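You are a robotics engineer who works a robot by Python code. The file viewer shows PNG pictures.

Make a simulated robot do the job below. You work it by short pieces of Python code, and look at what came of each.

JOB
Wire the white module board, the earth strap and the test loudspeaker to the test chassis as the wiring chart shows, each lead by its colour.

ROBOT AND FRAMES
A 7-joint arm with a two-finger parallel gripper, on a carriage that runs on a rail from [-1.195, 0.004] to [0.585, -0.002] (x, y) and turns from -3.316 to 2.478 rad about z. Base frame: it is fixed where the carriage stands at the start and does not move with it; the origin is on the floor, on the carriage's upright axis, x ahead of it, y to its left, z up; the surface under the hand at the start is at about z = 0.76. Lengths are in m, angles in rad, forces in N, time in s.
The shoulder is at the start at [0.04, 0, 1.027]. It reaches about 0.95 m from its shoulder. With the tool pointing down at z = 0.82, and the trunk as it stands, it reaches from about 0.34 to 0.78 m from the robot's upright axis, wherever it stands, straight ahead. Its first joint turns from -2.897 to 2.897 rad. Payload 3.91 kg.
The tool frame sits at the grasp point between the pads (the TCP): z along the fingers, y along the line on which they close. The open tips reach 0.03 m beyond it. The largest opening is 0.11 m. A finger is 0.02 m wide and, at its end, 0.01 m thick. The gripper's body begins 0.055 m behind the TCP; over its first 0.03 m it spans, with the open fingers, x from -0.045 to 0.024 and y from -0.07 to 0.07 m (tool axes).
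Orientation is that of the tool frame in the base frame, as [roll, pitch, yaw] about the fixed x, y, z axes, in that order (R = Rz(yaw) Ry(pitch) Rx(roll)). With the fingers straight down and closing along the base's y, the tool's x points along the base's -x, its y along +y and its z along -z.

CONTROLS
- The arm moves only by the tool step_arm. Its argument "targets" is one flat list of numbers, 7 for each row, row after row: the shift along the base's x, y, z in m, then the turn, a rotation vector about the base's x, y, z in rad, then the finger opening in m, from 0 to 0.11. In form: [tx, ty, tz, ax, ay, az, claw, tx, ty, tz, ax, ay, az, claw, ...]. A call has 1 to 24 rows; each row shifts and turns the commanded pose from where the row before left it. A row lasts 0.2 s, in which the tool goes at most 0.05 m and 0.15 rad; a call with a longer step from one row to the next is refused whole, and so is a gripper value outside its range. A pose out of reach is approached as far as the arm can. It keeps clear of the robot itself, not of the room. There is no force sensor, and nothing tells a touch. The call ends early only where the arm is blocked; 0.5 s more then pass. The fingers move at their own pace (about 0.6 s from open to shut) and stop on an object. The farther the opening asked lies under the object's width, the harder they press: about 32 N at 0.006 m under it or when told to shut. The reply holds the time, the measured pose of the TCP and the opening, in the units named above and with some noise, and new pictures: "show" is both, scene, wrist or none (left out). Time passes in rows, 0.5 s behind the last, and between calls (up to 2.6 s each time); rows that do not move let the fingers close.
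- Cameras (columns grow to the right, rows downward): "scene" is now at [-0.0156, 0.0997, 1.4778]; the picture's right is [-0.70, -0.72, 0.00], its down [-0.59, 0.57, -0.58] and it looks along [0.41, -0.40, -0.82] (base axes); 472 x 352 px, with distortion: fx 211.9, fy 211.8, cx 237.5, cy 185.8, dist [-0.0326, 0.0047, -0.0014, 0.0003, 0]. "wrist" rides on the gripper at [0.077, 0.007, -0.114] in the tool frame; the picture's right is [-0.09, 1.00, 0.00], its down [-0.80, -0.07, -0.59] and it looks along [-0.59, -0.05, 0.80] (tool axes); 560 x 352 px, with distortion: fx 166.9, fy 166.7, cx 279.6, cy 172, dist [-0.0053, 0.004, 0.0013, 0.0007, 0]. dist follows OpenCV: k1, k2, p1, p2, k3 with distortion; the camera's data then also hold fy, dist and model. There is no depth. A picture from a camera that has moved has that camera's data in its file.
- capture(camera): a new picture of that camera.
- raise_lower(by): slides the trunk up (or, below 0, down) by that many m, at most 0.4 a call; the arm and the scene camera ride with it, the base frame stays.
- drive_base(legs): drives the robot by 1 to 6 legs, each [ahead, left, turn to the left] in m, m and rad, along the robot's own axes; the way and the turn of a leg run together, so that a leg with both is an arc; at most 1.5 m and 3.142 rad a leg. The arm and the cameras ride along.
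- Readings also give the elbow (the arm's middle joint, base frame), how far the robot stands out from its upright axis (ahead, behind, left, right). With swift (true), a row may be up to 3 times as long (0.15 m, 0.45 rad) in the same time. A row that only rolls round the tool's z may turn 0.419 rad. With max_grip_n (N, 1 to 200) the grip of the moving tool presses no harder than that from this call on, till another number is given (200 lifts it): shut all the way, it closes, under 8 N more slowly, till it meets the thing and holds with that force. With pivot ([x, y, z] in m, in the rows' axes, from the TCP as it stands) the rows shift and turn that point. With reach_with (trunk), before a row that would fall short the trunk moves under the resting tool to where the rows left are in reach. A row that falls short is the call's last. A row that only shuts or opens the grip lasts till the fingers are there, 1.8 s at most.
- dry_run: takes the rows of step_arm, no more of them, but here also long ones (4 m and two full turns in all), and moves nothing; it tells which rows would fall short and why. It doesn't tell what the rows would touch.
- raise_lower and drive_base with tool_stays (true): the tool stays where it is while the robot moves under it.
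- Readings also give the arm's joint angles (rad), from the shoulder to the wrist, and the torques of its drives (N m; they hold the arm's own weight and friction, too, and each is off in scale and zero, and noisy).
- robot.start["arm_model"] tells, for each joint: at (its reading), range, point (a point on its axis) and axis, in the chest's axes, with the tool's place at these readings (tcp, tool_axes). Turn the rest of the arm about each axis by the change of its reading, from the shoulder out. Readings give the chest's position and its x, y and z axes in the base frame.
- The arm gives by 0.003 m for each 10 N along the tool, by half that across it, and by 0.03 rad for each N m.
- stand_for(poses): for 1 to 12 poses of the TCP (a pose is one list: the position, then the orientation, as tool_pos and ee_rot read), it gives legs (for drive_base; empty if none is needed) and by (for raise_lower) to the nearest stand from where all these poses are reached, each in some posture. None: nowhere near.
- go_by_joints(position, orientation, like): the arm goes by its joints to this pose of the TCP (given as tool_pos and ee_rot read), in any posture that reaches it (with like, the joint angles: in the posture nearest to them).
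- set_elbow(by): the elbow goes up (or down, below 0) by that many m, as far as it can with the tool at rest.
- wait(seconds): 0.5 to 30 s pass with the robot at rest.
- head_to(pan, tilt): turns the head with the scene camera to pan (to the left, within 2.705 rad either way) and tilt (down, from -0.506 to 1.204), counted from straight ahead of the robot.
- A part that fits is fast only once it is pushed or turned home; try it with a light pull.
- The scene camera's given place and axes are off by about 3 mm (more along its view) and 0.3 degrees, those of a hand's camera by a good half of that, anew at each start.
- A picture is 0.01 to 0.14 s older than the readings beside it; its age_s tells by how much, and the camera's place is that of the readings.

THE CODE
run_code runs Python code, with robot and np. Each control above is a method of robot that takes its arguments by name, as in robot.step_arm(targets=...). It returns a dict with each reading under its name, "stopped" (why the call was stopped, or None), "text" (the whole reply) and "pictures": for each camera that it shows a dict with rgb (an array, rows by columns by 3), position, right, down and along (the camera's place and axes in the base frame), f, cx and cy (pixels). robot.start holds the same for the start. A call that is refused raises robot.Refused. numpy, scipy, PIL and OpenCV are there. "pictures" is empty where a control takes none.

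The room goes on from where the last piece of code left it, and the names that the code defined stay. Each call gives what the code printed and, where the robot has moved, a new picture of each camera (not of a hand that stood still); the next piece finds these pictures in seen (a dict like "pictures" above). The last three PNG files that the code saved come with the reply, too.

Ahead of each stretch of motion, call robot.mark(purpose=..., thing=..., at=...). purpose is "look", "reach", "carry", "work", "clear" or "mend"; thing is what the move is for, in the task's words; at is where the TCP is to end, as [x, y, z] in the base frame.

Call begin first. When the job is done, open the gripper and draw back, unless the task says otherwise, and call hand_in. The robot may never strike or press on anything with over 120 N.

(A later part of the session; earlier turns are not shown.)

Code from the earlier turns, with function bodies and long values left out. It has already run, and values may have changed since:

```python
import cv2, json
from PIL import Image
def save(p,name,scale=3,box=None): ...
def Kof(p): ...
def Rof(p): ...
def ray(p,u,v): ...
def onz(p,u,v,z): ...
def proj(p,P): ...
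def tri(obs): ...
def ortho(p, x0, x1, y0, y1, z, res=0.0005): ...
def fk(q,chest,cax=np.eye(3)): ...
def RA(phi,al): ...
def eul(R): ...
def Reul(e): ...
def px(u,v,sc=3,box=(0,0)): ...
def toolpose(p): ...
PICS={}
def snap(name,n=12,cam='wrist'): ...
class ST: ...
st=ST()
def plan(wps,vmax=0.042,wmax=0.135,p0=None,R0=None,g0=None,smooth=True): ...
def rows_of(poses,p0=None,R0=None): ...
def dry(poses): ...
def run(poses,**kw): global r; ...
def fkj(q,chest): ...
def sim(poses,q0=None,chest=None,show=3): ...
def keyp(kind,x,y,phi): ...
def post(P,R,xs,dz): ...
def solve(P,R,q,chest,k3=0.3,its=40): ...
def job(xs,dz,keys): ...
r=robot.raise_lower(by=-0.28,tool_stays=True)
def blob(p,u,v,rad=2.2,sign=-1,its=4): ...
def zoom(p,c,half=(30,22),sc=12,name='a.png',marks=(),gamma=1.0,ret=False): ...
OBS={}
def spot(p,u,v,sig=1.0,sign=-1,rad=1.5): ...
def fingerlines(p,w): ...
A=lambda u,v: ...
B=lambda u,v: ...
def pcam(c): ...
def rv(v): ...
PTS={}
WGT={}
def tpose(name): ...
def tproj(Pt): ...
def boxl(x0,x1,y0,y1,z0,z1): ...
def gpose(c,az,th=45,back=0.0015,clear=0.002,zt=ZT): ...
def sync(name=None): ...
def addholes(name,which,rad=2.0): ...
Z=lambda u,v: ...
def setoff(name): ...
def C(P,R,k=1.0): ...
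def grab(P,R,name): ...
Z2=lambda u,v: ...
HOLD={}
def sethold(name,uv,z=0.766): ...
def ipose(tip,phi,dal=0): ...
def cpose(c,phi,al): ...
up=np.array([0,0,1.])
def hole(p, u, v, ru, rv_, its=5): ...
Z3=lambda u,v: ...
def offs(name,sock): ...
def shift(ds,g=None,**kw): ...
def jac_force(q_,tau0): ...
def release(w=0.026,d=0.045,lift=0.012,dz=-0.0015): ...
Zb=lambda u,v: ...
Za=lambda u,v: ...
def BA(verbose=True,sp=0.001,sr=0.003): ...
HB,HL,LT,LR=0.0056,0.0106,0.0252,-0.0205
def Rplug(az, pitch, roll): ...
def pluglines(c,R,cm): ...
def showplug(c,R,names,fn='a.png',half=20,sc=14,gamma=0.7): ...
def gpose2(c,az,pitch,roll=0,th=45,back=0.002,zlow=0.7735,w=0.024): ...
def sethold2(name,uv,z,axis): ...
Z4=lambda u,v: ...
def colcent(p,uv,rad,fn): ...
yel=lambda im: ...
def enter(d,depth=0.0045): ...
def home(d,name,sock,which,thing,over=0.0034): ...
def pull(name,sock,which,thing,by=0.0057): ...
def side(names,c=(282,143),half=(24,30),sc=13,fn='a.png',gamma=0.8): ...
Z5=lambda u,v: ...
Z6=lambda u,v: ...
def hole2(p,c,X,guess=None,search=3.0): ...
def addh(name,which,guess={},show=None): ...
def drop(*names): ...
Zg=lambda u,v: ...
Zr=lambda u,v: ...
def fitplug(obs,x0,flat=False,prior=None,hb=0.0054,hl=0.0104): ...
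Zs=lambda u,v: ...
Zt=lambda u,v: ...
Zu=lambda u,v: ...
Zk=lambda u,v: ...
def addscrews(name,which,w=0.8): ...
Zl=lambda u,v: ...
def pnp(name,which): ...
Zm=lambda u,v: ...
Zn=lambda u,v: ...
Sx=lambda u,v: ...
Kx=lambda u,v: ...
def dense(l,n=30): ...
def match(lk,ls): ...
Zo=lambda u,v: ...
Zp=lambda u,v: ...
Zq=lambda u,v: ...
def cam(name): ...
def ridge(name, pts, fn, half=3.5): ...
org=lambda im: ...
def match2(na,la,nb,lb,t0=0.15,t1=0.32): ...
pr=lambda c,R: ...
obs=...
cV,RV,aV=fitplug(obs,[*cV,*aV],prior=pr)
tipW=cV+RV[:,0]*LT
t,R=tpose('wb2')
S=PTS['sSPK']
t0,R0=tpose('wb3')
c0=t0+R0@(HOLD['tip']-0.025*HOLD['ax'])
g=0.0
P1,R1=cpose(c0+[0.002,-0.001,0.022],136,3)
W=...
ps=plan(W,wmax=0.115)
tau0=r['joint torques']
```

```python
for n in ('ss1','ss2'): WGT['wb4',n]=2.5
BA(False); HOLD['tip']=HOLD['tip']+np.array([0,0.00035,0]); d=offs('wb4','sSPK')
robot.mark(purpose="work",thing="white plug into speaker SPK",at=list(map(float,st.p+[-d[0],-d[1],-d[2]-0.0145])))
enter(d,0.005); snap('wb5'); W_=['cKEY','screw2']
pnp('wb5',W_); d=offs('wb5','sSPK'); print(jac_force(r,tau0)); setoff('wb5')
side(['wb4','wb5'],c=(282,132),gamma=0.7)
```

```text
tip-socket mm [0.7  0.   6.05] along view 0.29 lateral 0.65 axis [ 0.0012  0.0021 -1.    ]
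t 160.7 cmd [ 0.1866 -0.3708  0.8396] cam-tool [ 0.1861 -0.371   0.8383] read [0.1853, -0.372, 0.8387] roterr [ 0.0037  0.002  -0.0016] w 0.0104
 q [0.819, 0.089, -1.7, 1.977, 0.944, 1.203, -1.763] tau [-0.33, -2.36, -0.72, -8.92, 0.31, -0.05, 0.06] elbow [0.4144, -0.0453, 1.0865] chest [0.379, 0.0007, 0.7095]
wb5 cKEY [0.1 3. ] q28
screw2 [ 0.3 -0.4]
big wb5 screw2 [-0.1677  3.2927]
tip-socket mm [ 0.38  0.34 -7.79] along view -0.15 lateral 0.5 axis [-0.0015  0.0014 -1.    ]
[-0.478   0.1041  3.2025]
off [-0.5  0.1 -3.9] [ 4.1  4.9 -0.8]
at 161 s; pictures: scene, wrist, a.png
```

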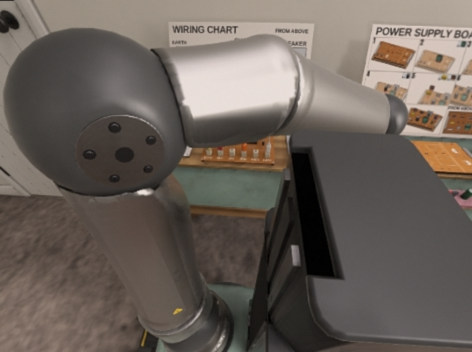

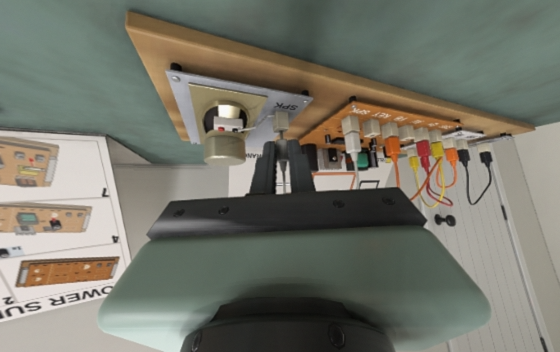

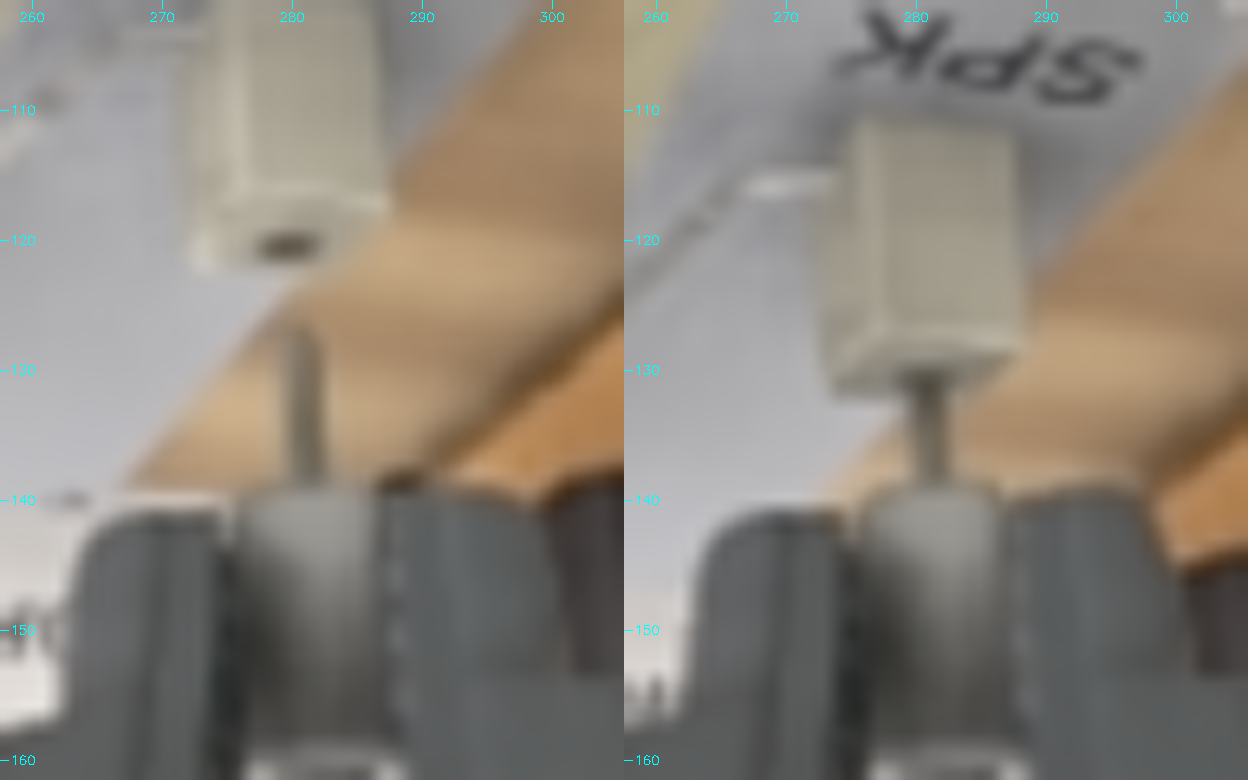

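```python
OBS.pop(('wb5','cKEY')); OBS['wb5','sSPK']=(280.8,130.5); WGT['wb5','sSPK']=0.4; BA(False); d=offs('wb5','sSPK')
assert -0.0056<d[2]<-0.0038
tot=0.0145+d[2]+0.0035
shift([[0,0,-tot*0.3],[0,0,-tot*0.3],[0,0,-tot*0.25],[0,0,-tot*0.15]]); snap('wb6'); print('F',jac_force(r,tau0))
def track(a,b,X,h=7):
    ua=proj(cam(a),X)[0]; ub=proj(cam(b),X)[0]
    A=cv2.cvtColor(np.asarray(PICS[a]['rgb'],np.uint8),cv2.COLOR_RGB2GRAY).astype(np.float32);B=cv2.cvtColor(np.asarray(PICS[b]['rgb'],np.uint8),cv2.COLOR_RGB2GRAY).astype(np.float32)
    T=cv2.resize(cv2.getRectSubPix(A,(2*h+1,2*h+1),tuple(map(float,ua))),None,fx=8,fy=8,interpolation=cv2.INTER_CUBIC)
    Sx=cv2.resize(cv2.getRectSubPix(B,(2*h+9,2*h+9),tuple(map(float,ub))),None,fx=8,fy=8,interpolation=cv2.INTER_CUBIC)
    m=cv2.matchTemplate(Sx,T,cv2.TM_CCOEFF_NORMED); _,q,_,l=cv2.minMaxLoc(m); return ub+np.array(l)/8-4,q
for n in ['screw2','ss1','ss2','bc2']:
    uv,q=track('wb5','wb6',PTS[n]); print(n,uv-proj(cam('wb6'),PTS[n])[0],round(q,2)); OBS['wb6',n]=uv; WGT['wb6',n]=0.5
BA(False); d=offs('wb6','sSPK'); setoff('wb6')
side(['wb5','wb6'],c=(282,136),gamma=0.7)
```

```text
tip-socket mm [ 0.34 -0.19 -4.73] along view 0.32 lateral 0.22 axis [ 0.0013  0.0009 -1.    ]
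t 161.8 cmd [ 0.1866 -0.3708  0.8263] cam-tool [ 0.1849 -0.3703  0.8277] read [0.1855, -0.3708, 0.8292] roterr [-0.0057 -0.004  -0.0002] w 0.0104
 q [0.942, 0.106, -1.593, 2.004, 0.983, 1.203, -1.812] tau [0.45, -1.95, -1.36, -4.36, -0.77, -0.88, 0.02] elbow [0.4131, -0.0541, 1.0877] chest [0.378, -0.0004, 0.7097]
F [-0.498  -4.2049 12.1273]
screw2 [-0.25  -1.625] 0.98
ss1 [-1.5   -2.125] 0.98
ss2 [-0.5   -1.125] 0.96
bc2 [-2.375 -3.75 ] 0.99
tip-socket mm [  0.24  -0.16 -14.31] along view 0.24 lateral 0.11 axis [ 0.0074 -0.0084 -0.9999]
off [-1.1 -0.   2.3] [-5.7 -4.1  0.1]
at 162 s; pictures: scene, wrist, a.png
```

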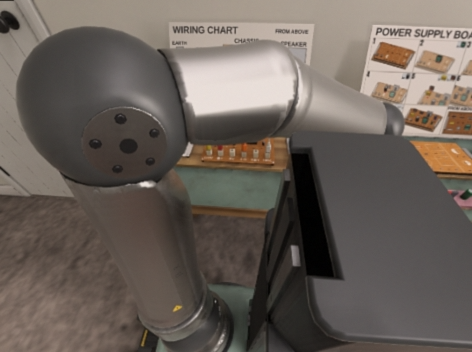

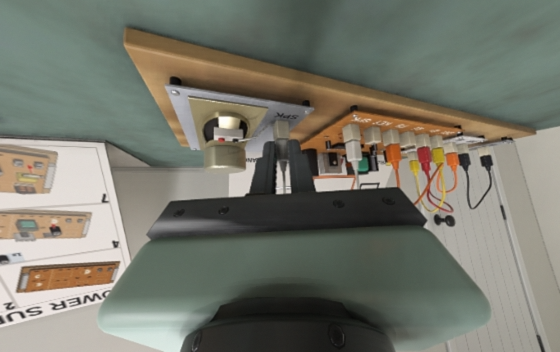

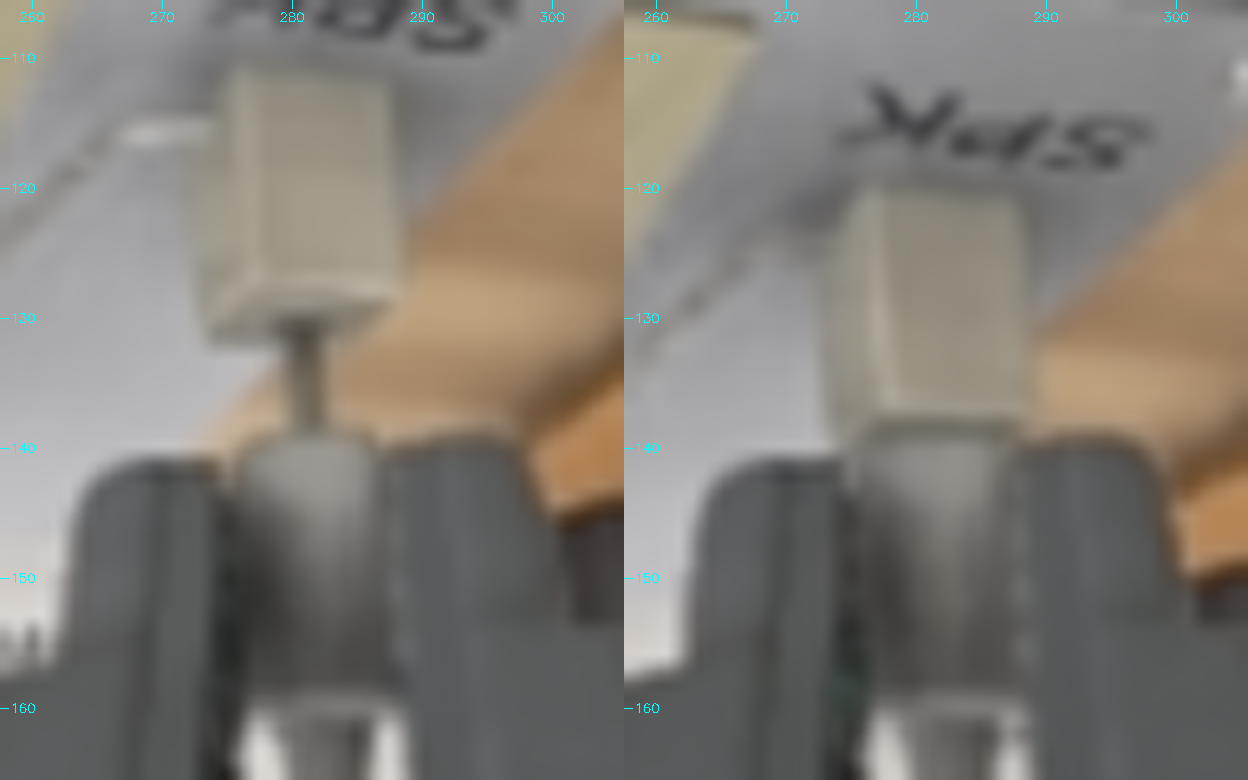

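```python
robot.mark(purpose="work",thing="light pull on white plug in speaker SPK",at=list(map(float,st.p+[0,0,0.003])))
by=0.0062; shift([[0,0,by*0.55],[0,0,by*0.45]]); snap('wb7'); print('F',jac_force(r,tau0))
for n in ['screw2','ss1','ss2','bc2']:
    uv,q=track('wb6','wb7',PTS[n]); print(n,uv-proj(cam('wb7'),PTS[n])[0],round(q,2)); OBS['wb7',n]=uv; WGT['wb7',n]=0.5
BA(False); d=offs('wb7','sSPK'); setoff('wb7')
side(['wb6','wb7'],c=(282,136),gamma=0.7)
```

```text
t 162.4 cmd [ 0.1866 -0.3708  0.8325] cam-tool [ 0.1862 -0.3708  0.8288] read [0.1858, -0.3712, 0.8296] roterr [ 0.0062  0.0021 -0.0025] w 0.0104
 q [0.904, 0.113, -1.63, 1.998, 0.972, 1.204, -1.799] tau [-1.05, -3.5, -1.66, -11.39, 0.73, 0.57, 0.07] elbow [0.4123, -0.0556, 1.0861] chest [0.3777, -0.0007, 0.7092]
F [-2.2922 -2.5528 -5.3687]
screw2 [ 0.5   -0.375] 1.0
ss1 [ 0.5   -0.625] 0.99
ss2 [ 0.5 -0.5] 0.99
bc2 [ 0.375 -0.75 ] 0.99
tip-socket mm [  0.26   0.06 -14.26] along view 0.06 lateral 0.22 axis [ 0.0013  0.0034 -1.    ]
off [-0.8 -0.3 -3.5] [ 6.1  2.1 -2.7]
at 162 s; pictures: scene, wrist, a.png
```

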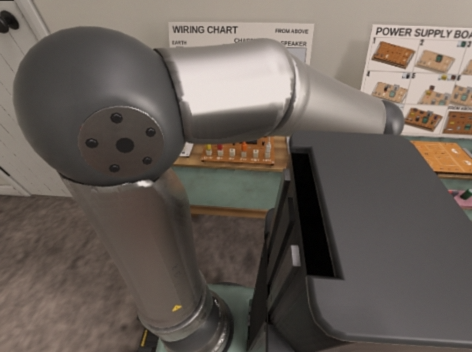

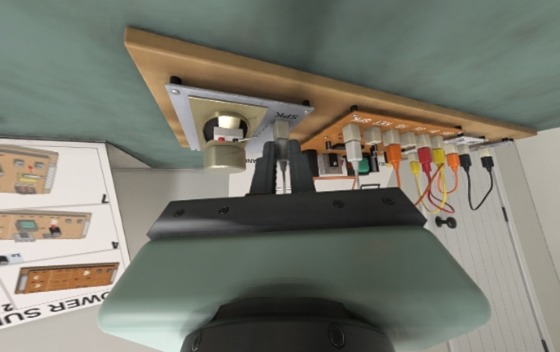

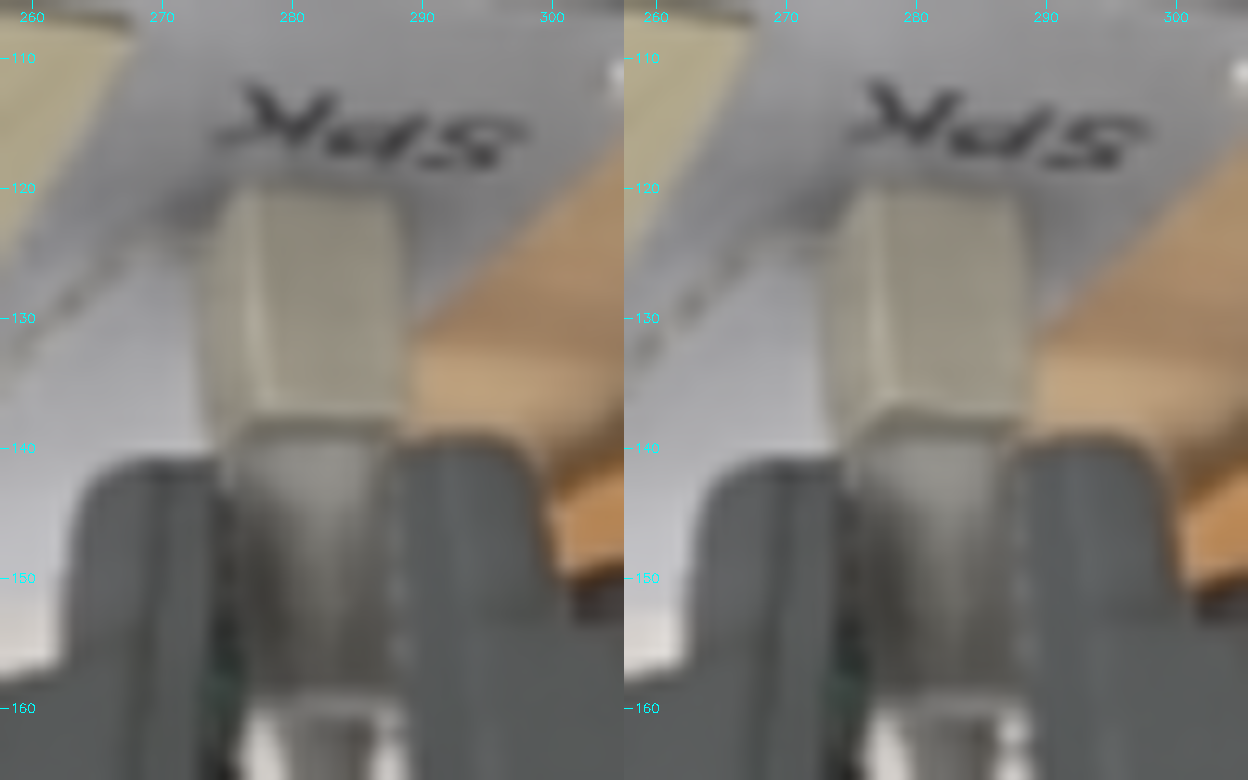

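```python
rel,wa=release(w=0.024)
Pend=wa[0]-0.05*st.R[:,2]+np.array([0,0,0.035])
ps=rel+plan([wa,(Pend,st.R.copy(),0.06,0.03)],p0=rel[-1][0],g0=0.024); print(Pend,len(ps)); dd=dry(ps)
assert 'every row is in reach' in dd['text']
robot.mark(purpose="clear",thing="white plug in speaker SPK",at=list(map(float,Pend)))
run(ps[:4]); snap('wb8'); run(ps[4:]); snap('wb9')
zoom(PICS['wb8'],(370,125),(150,75),5,'b.png',gamma=0.8); zoom(PICS['wb9'],(370,110),(150,75),5,'c.png',gamma=0.8)
```

```text
[ 0.1578 -0.31    0.945 ] 7
dry 7 every row is in reach
t 163.6 cmd [ 0.1745 -0.3452  0.8691] cam-tool [ 0.1749 -0.346   0.8677] read [0.174, -0.3461, 0.8682] roterr [ 0.0078  0.0041 -0.0016] w 0.0234
 q [0.773, 0.18, -1.888, 1.934, 0.977, 1.374, -1.801] tau [-0.33, -2.62, -1.62, -10.07, 0.58, 0.14, 0.08] elbow [0.4317, -0.0675, 1.0843] chest [0.3778, -0.0007, 0.7095]
t 164.7 cmd [ 0.1578 -0.31    0.945 ] cam-tool [ 0.1575 -0.309   0.9438] read [0.1557, -0.3098, 0.944] roterr [ 0.0087  0.0051 -0.0044] w 0.06
 q [0.763, 0.208, -2.053, 1.758, 0.953, 1.607, -1.733] tau [-0.61, -2.19, -2.05, -9.94, 0.7, 0.13, 0.02] elbow [0.4414, -0.0672, 1.0844] chest [0.3778, -0.0007, 0.7095]
b.png box (220, 50) sc 5
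c.png box (220, 35) sc 5
at 165 s; pictures: scene, wrist, b.png, c.png
```

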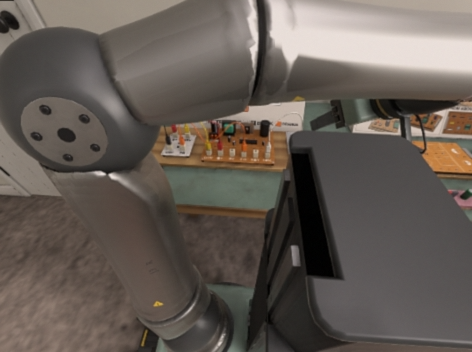

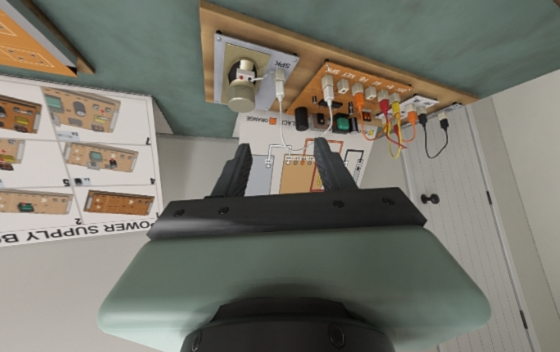

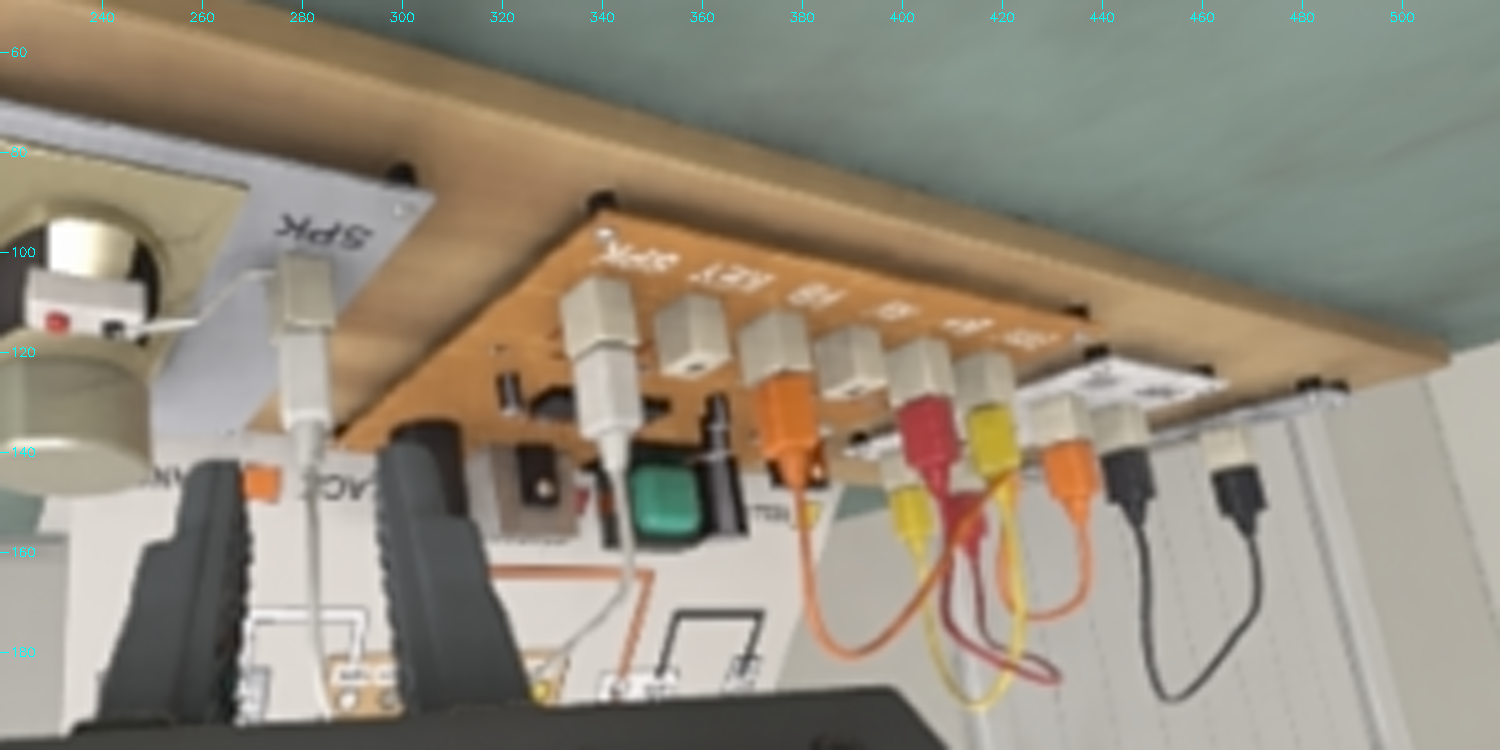

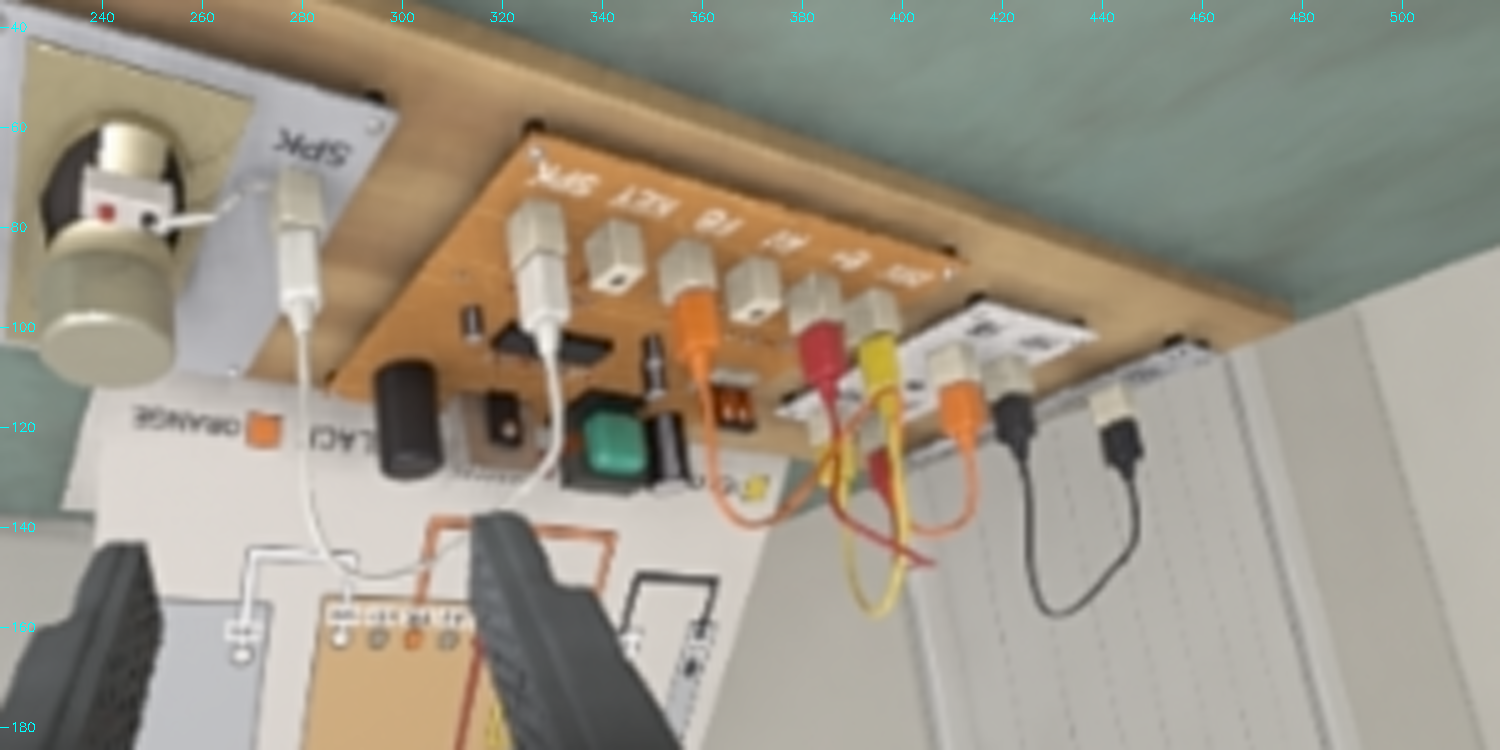

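```python
snap('fin_s',6,'scene')
zoom(PICS['fin_s'],(222,140),(70,36),11,'a.png',gamma=0.8)
print([k for k in PICS if k[0] in 'vws' and len(k)<=3])
ims=[np.rot90(np.asarray(PICS[a]['rgb'],np.uint8)[y0:y1,x0:x1],2) for a,(x0,x1,y0,y1) in [('wb8',(265,480,95,195))]]
Image.fromarray(cv2.resize(np.ascontiguousarray(ims[0]),None,fx=7,fy=7,interpolation=cv2.INTER_CUBIC)).save('b.png')
zoom(PICS['wb5'],(240,60),(80,45),9,'c.png') if False else None
k=[k for k in PICS if PICS[k]['rgb'].shape[1]==472]; print(k)
```

```text
a.png box (152, 104) sc 11
['s2', 'v1', 's3', 'v1b', 's4', 'w0', 'w1', 's5', 's6', 's7', 's8', 'wa1', 'wa2', 'wa3', 'wa4', 'wa5', 'wa6', 'wb0', 'wb1', 'wb2', 'wb3', 'wb4', 'wb5', 'wb6', 'wb7', 'wb8', 'wb9']
['s2', 's3', 's4', 's5', 's6', 's7', 's8', 'fin_s']
at 165 s; pictures: a.png, b.png
```

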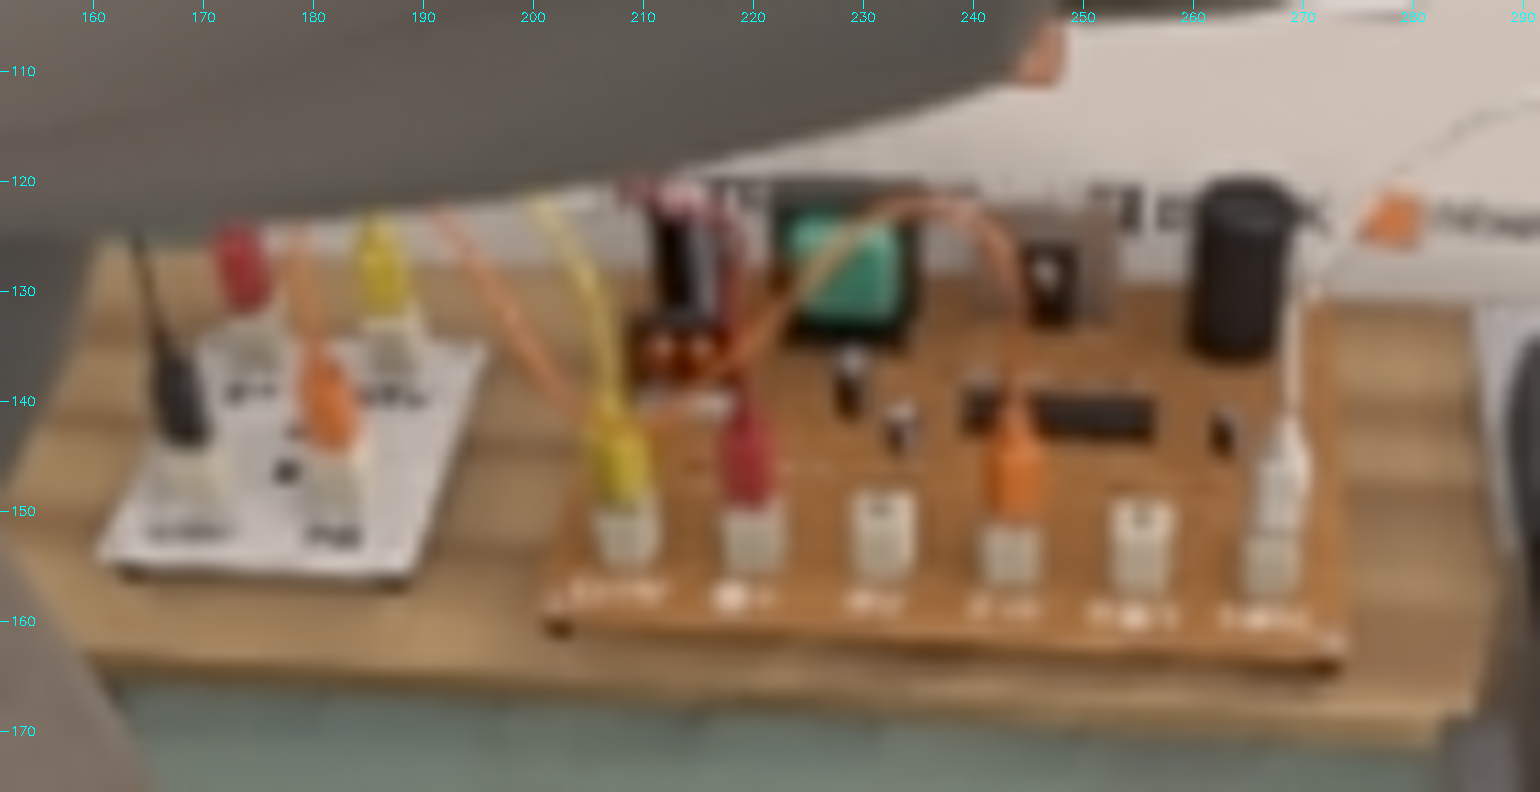

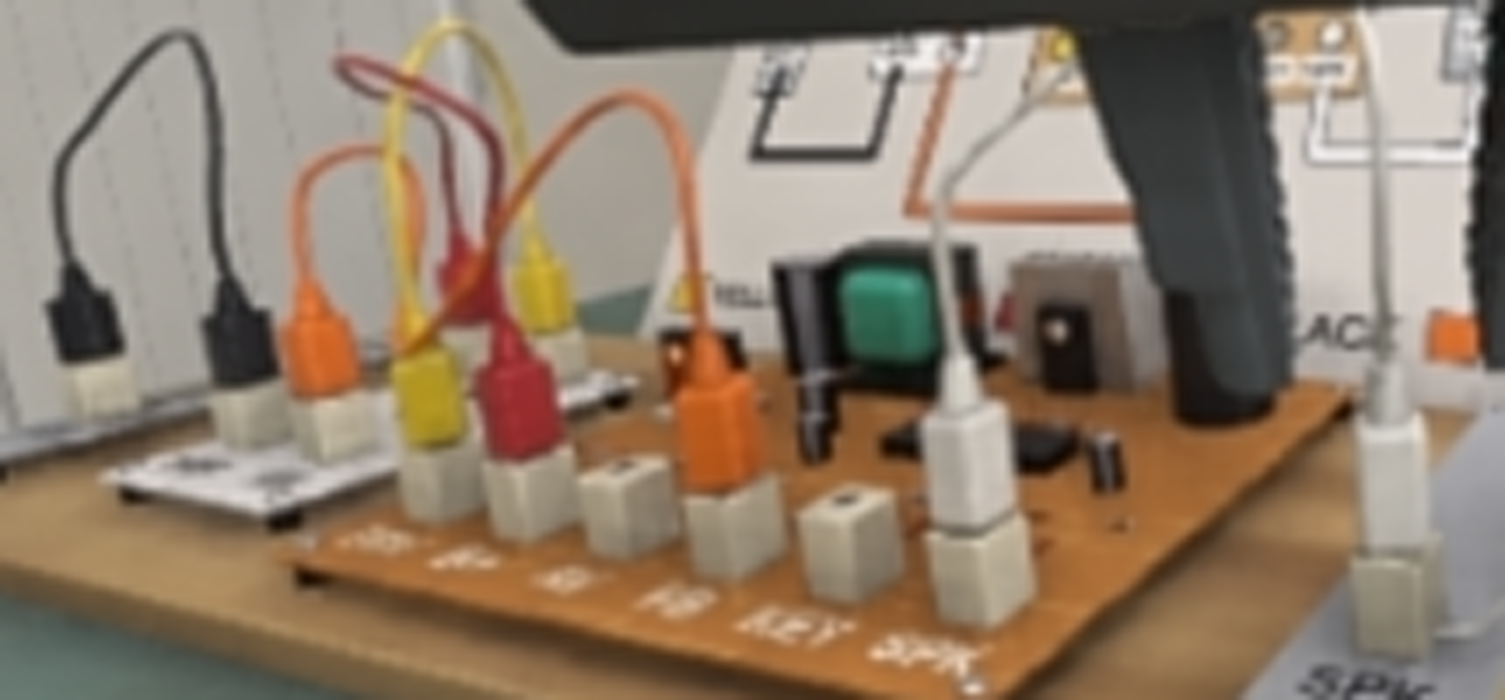

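```python
Image.fromarray(np.vstack([np.hstack([cv2.resize(np.asarray(PICS[a]['rgb'],np.uint8),None,fx=1.6,fy=1.6,interpolation=cv2.INTER_CUBIC) for a in row]) for row in (['s2','s3'],['s4','s5'])])).save('a.png')
im=np.rot90(np.asarray(PICS['wb9']['rgb'],np.uint8)[105:200,225:385],2)
Image.fromarray(cv2.resize(np.ascontiguousarray(im),None,fx=8,fy=8,interpolation=cv2.INTER_CUBIC)).save('b.png')
```

```text
at 165 s; pictures: a.png, b.png
```

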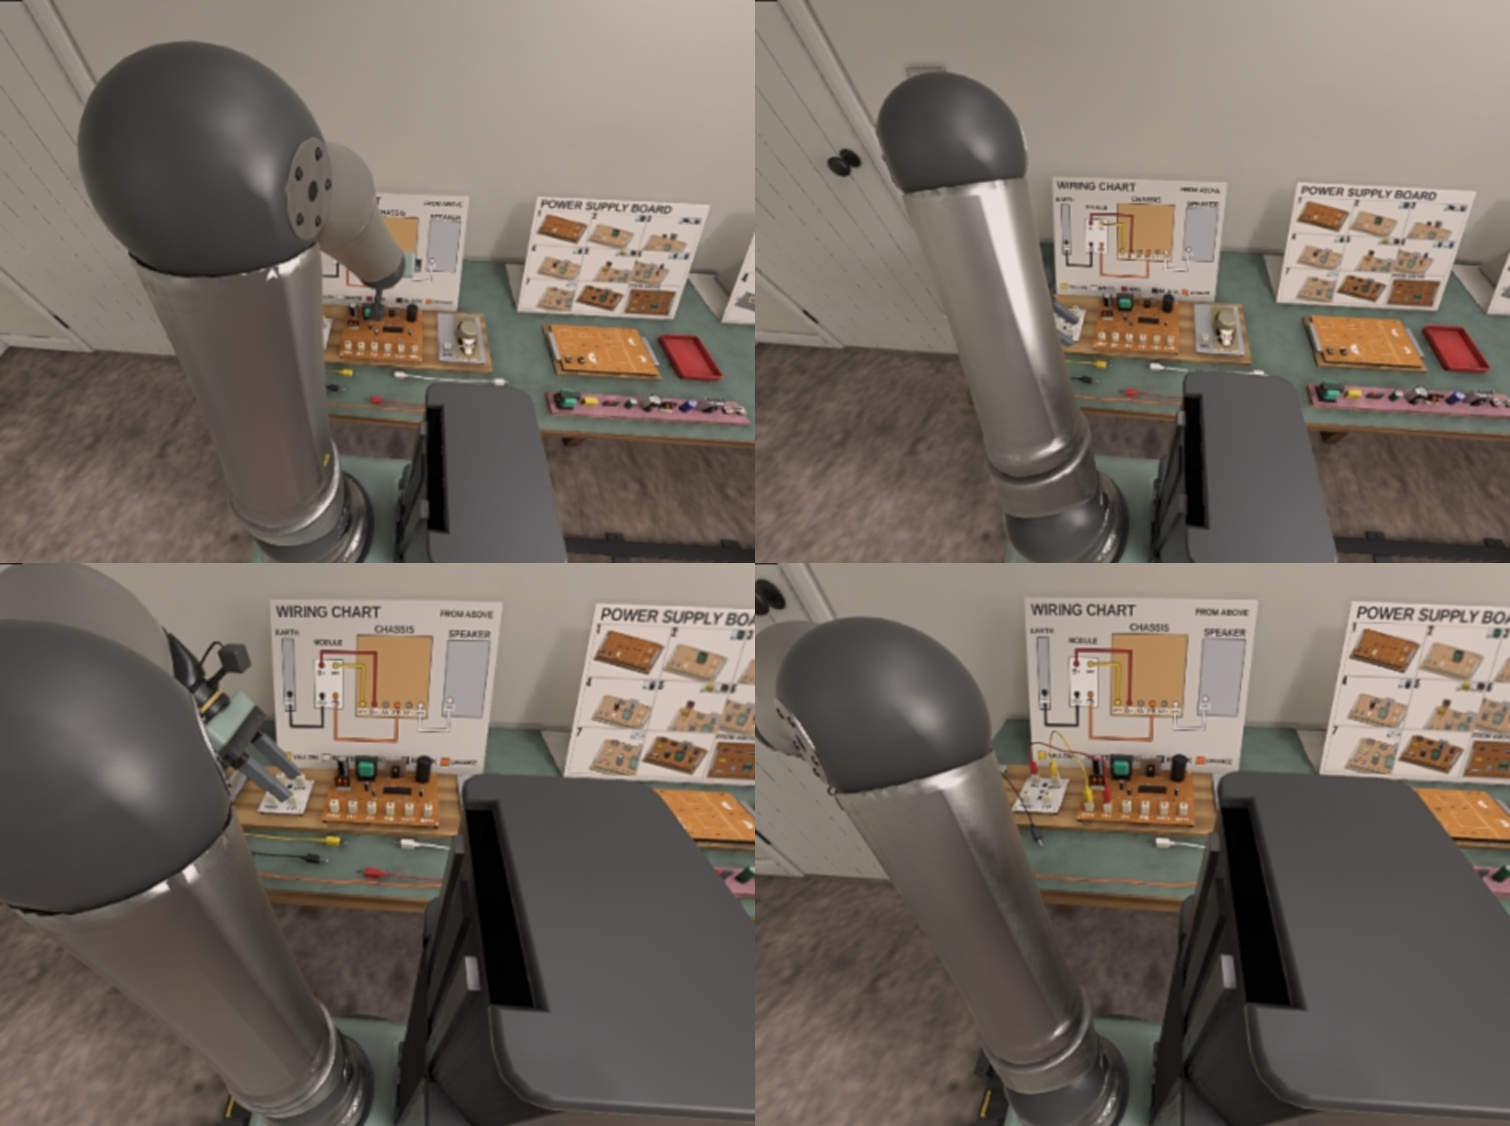

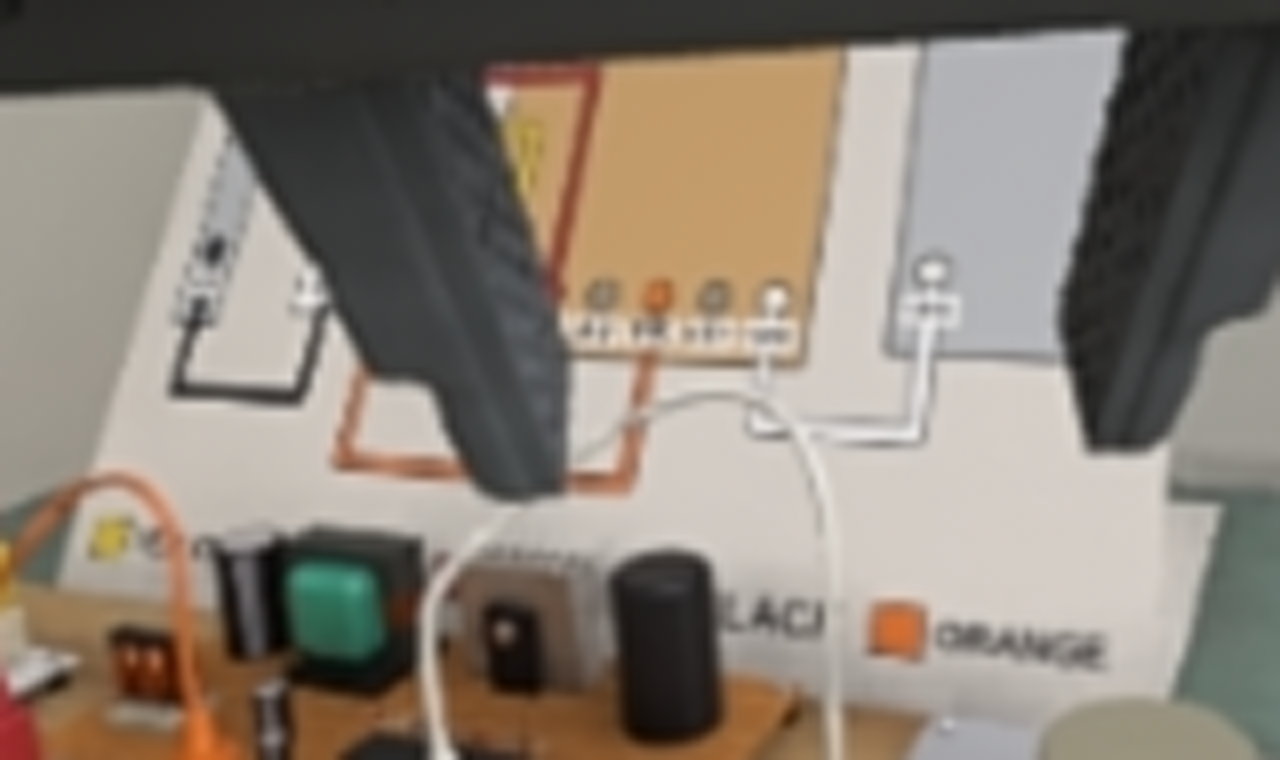

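Request:
hand_in()

```text
Handed in.
```

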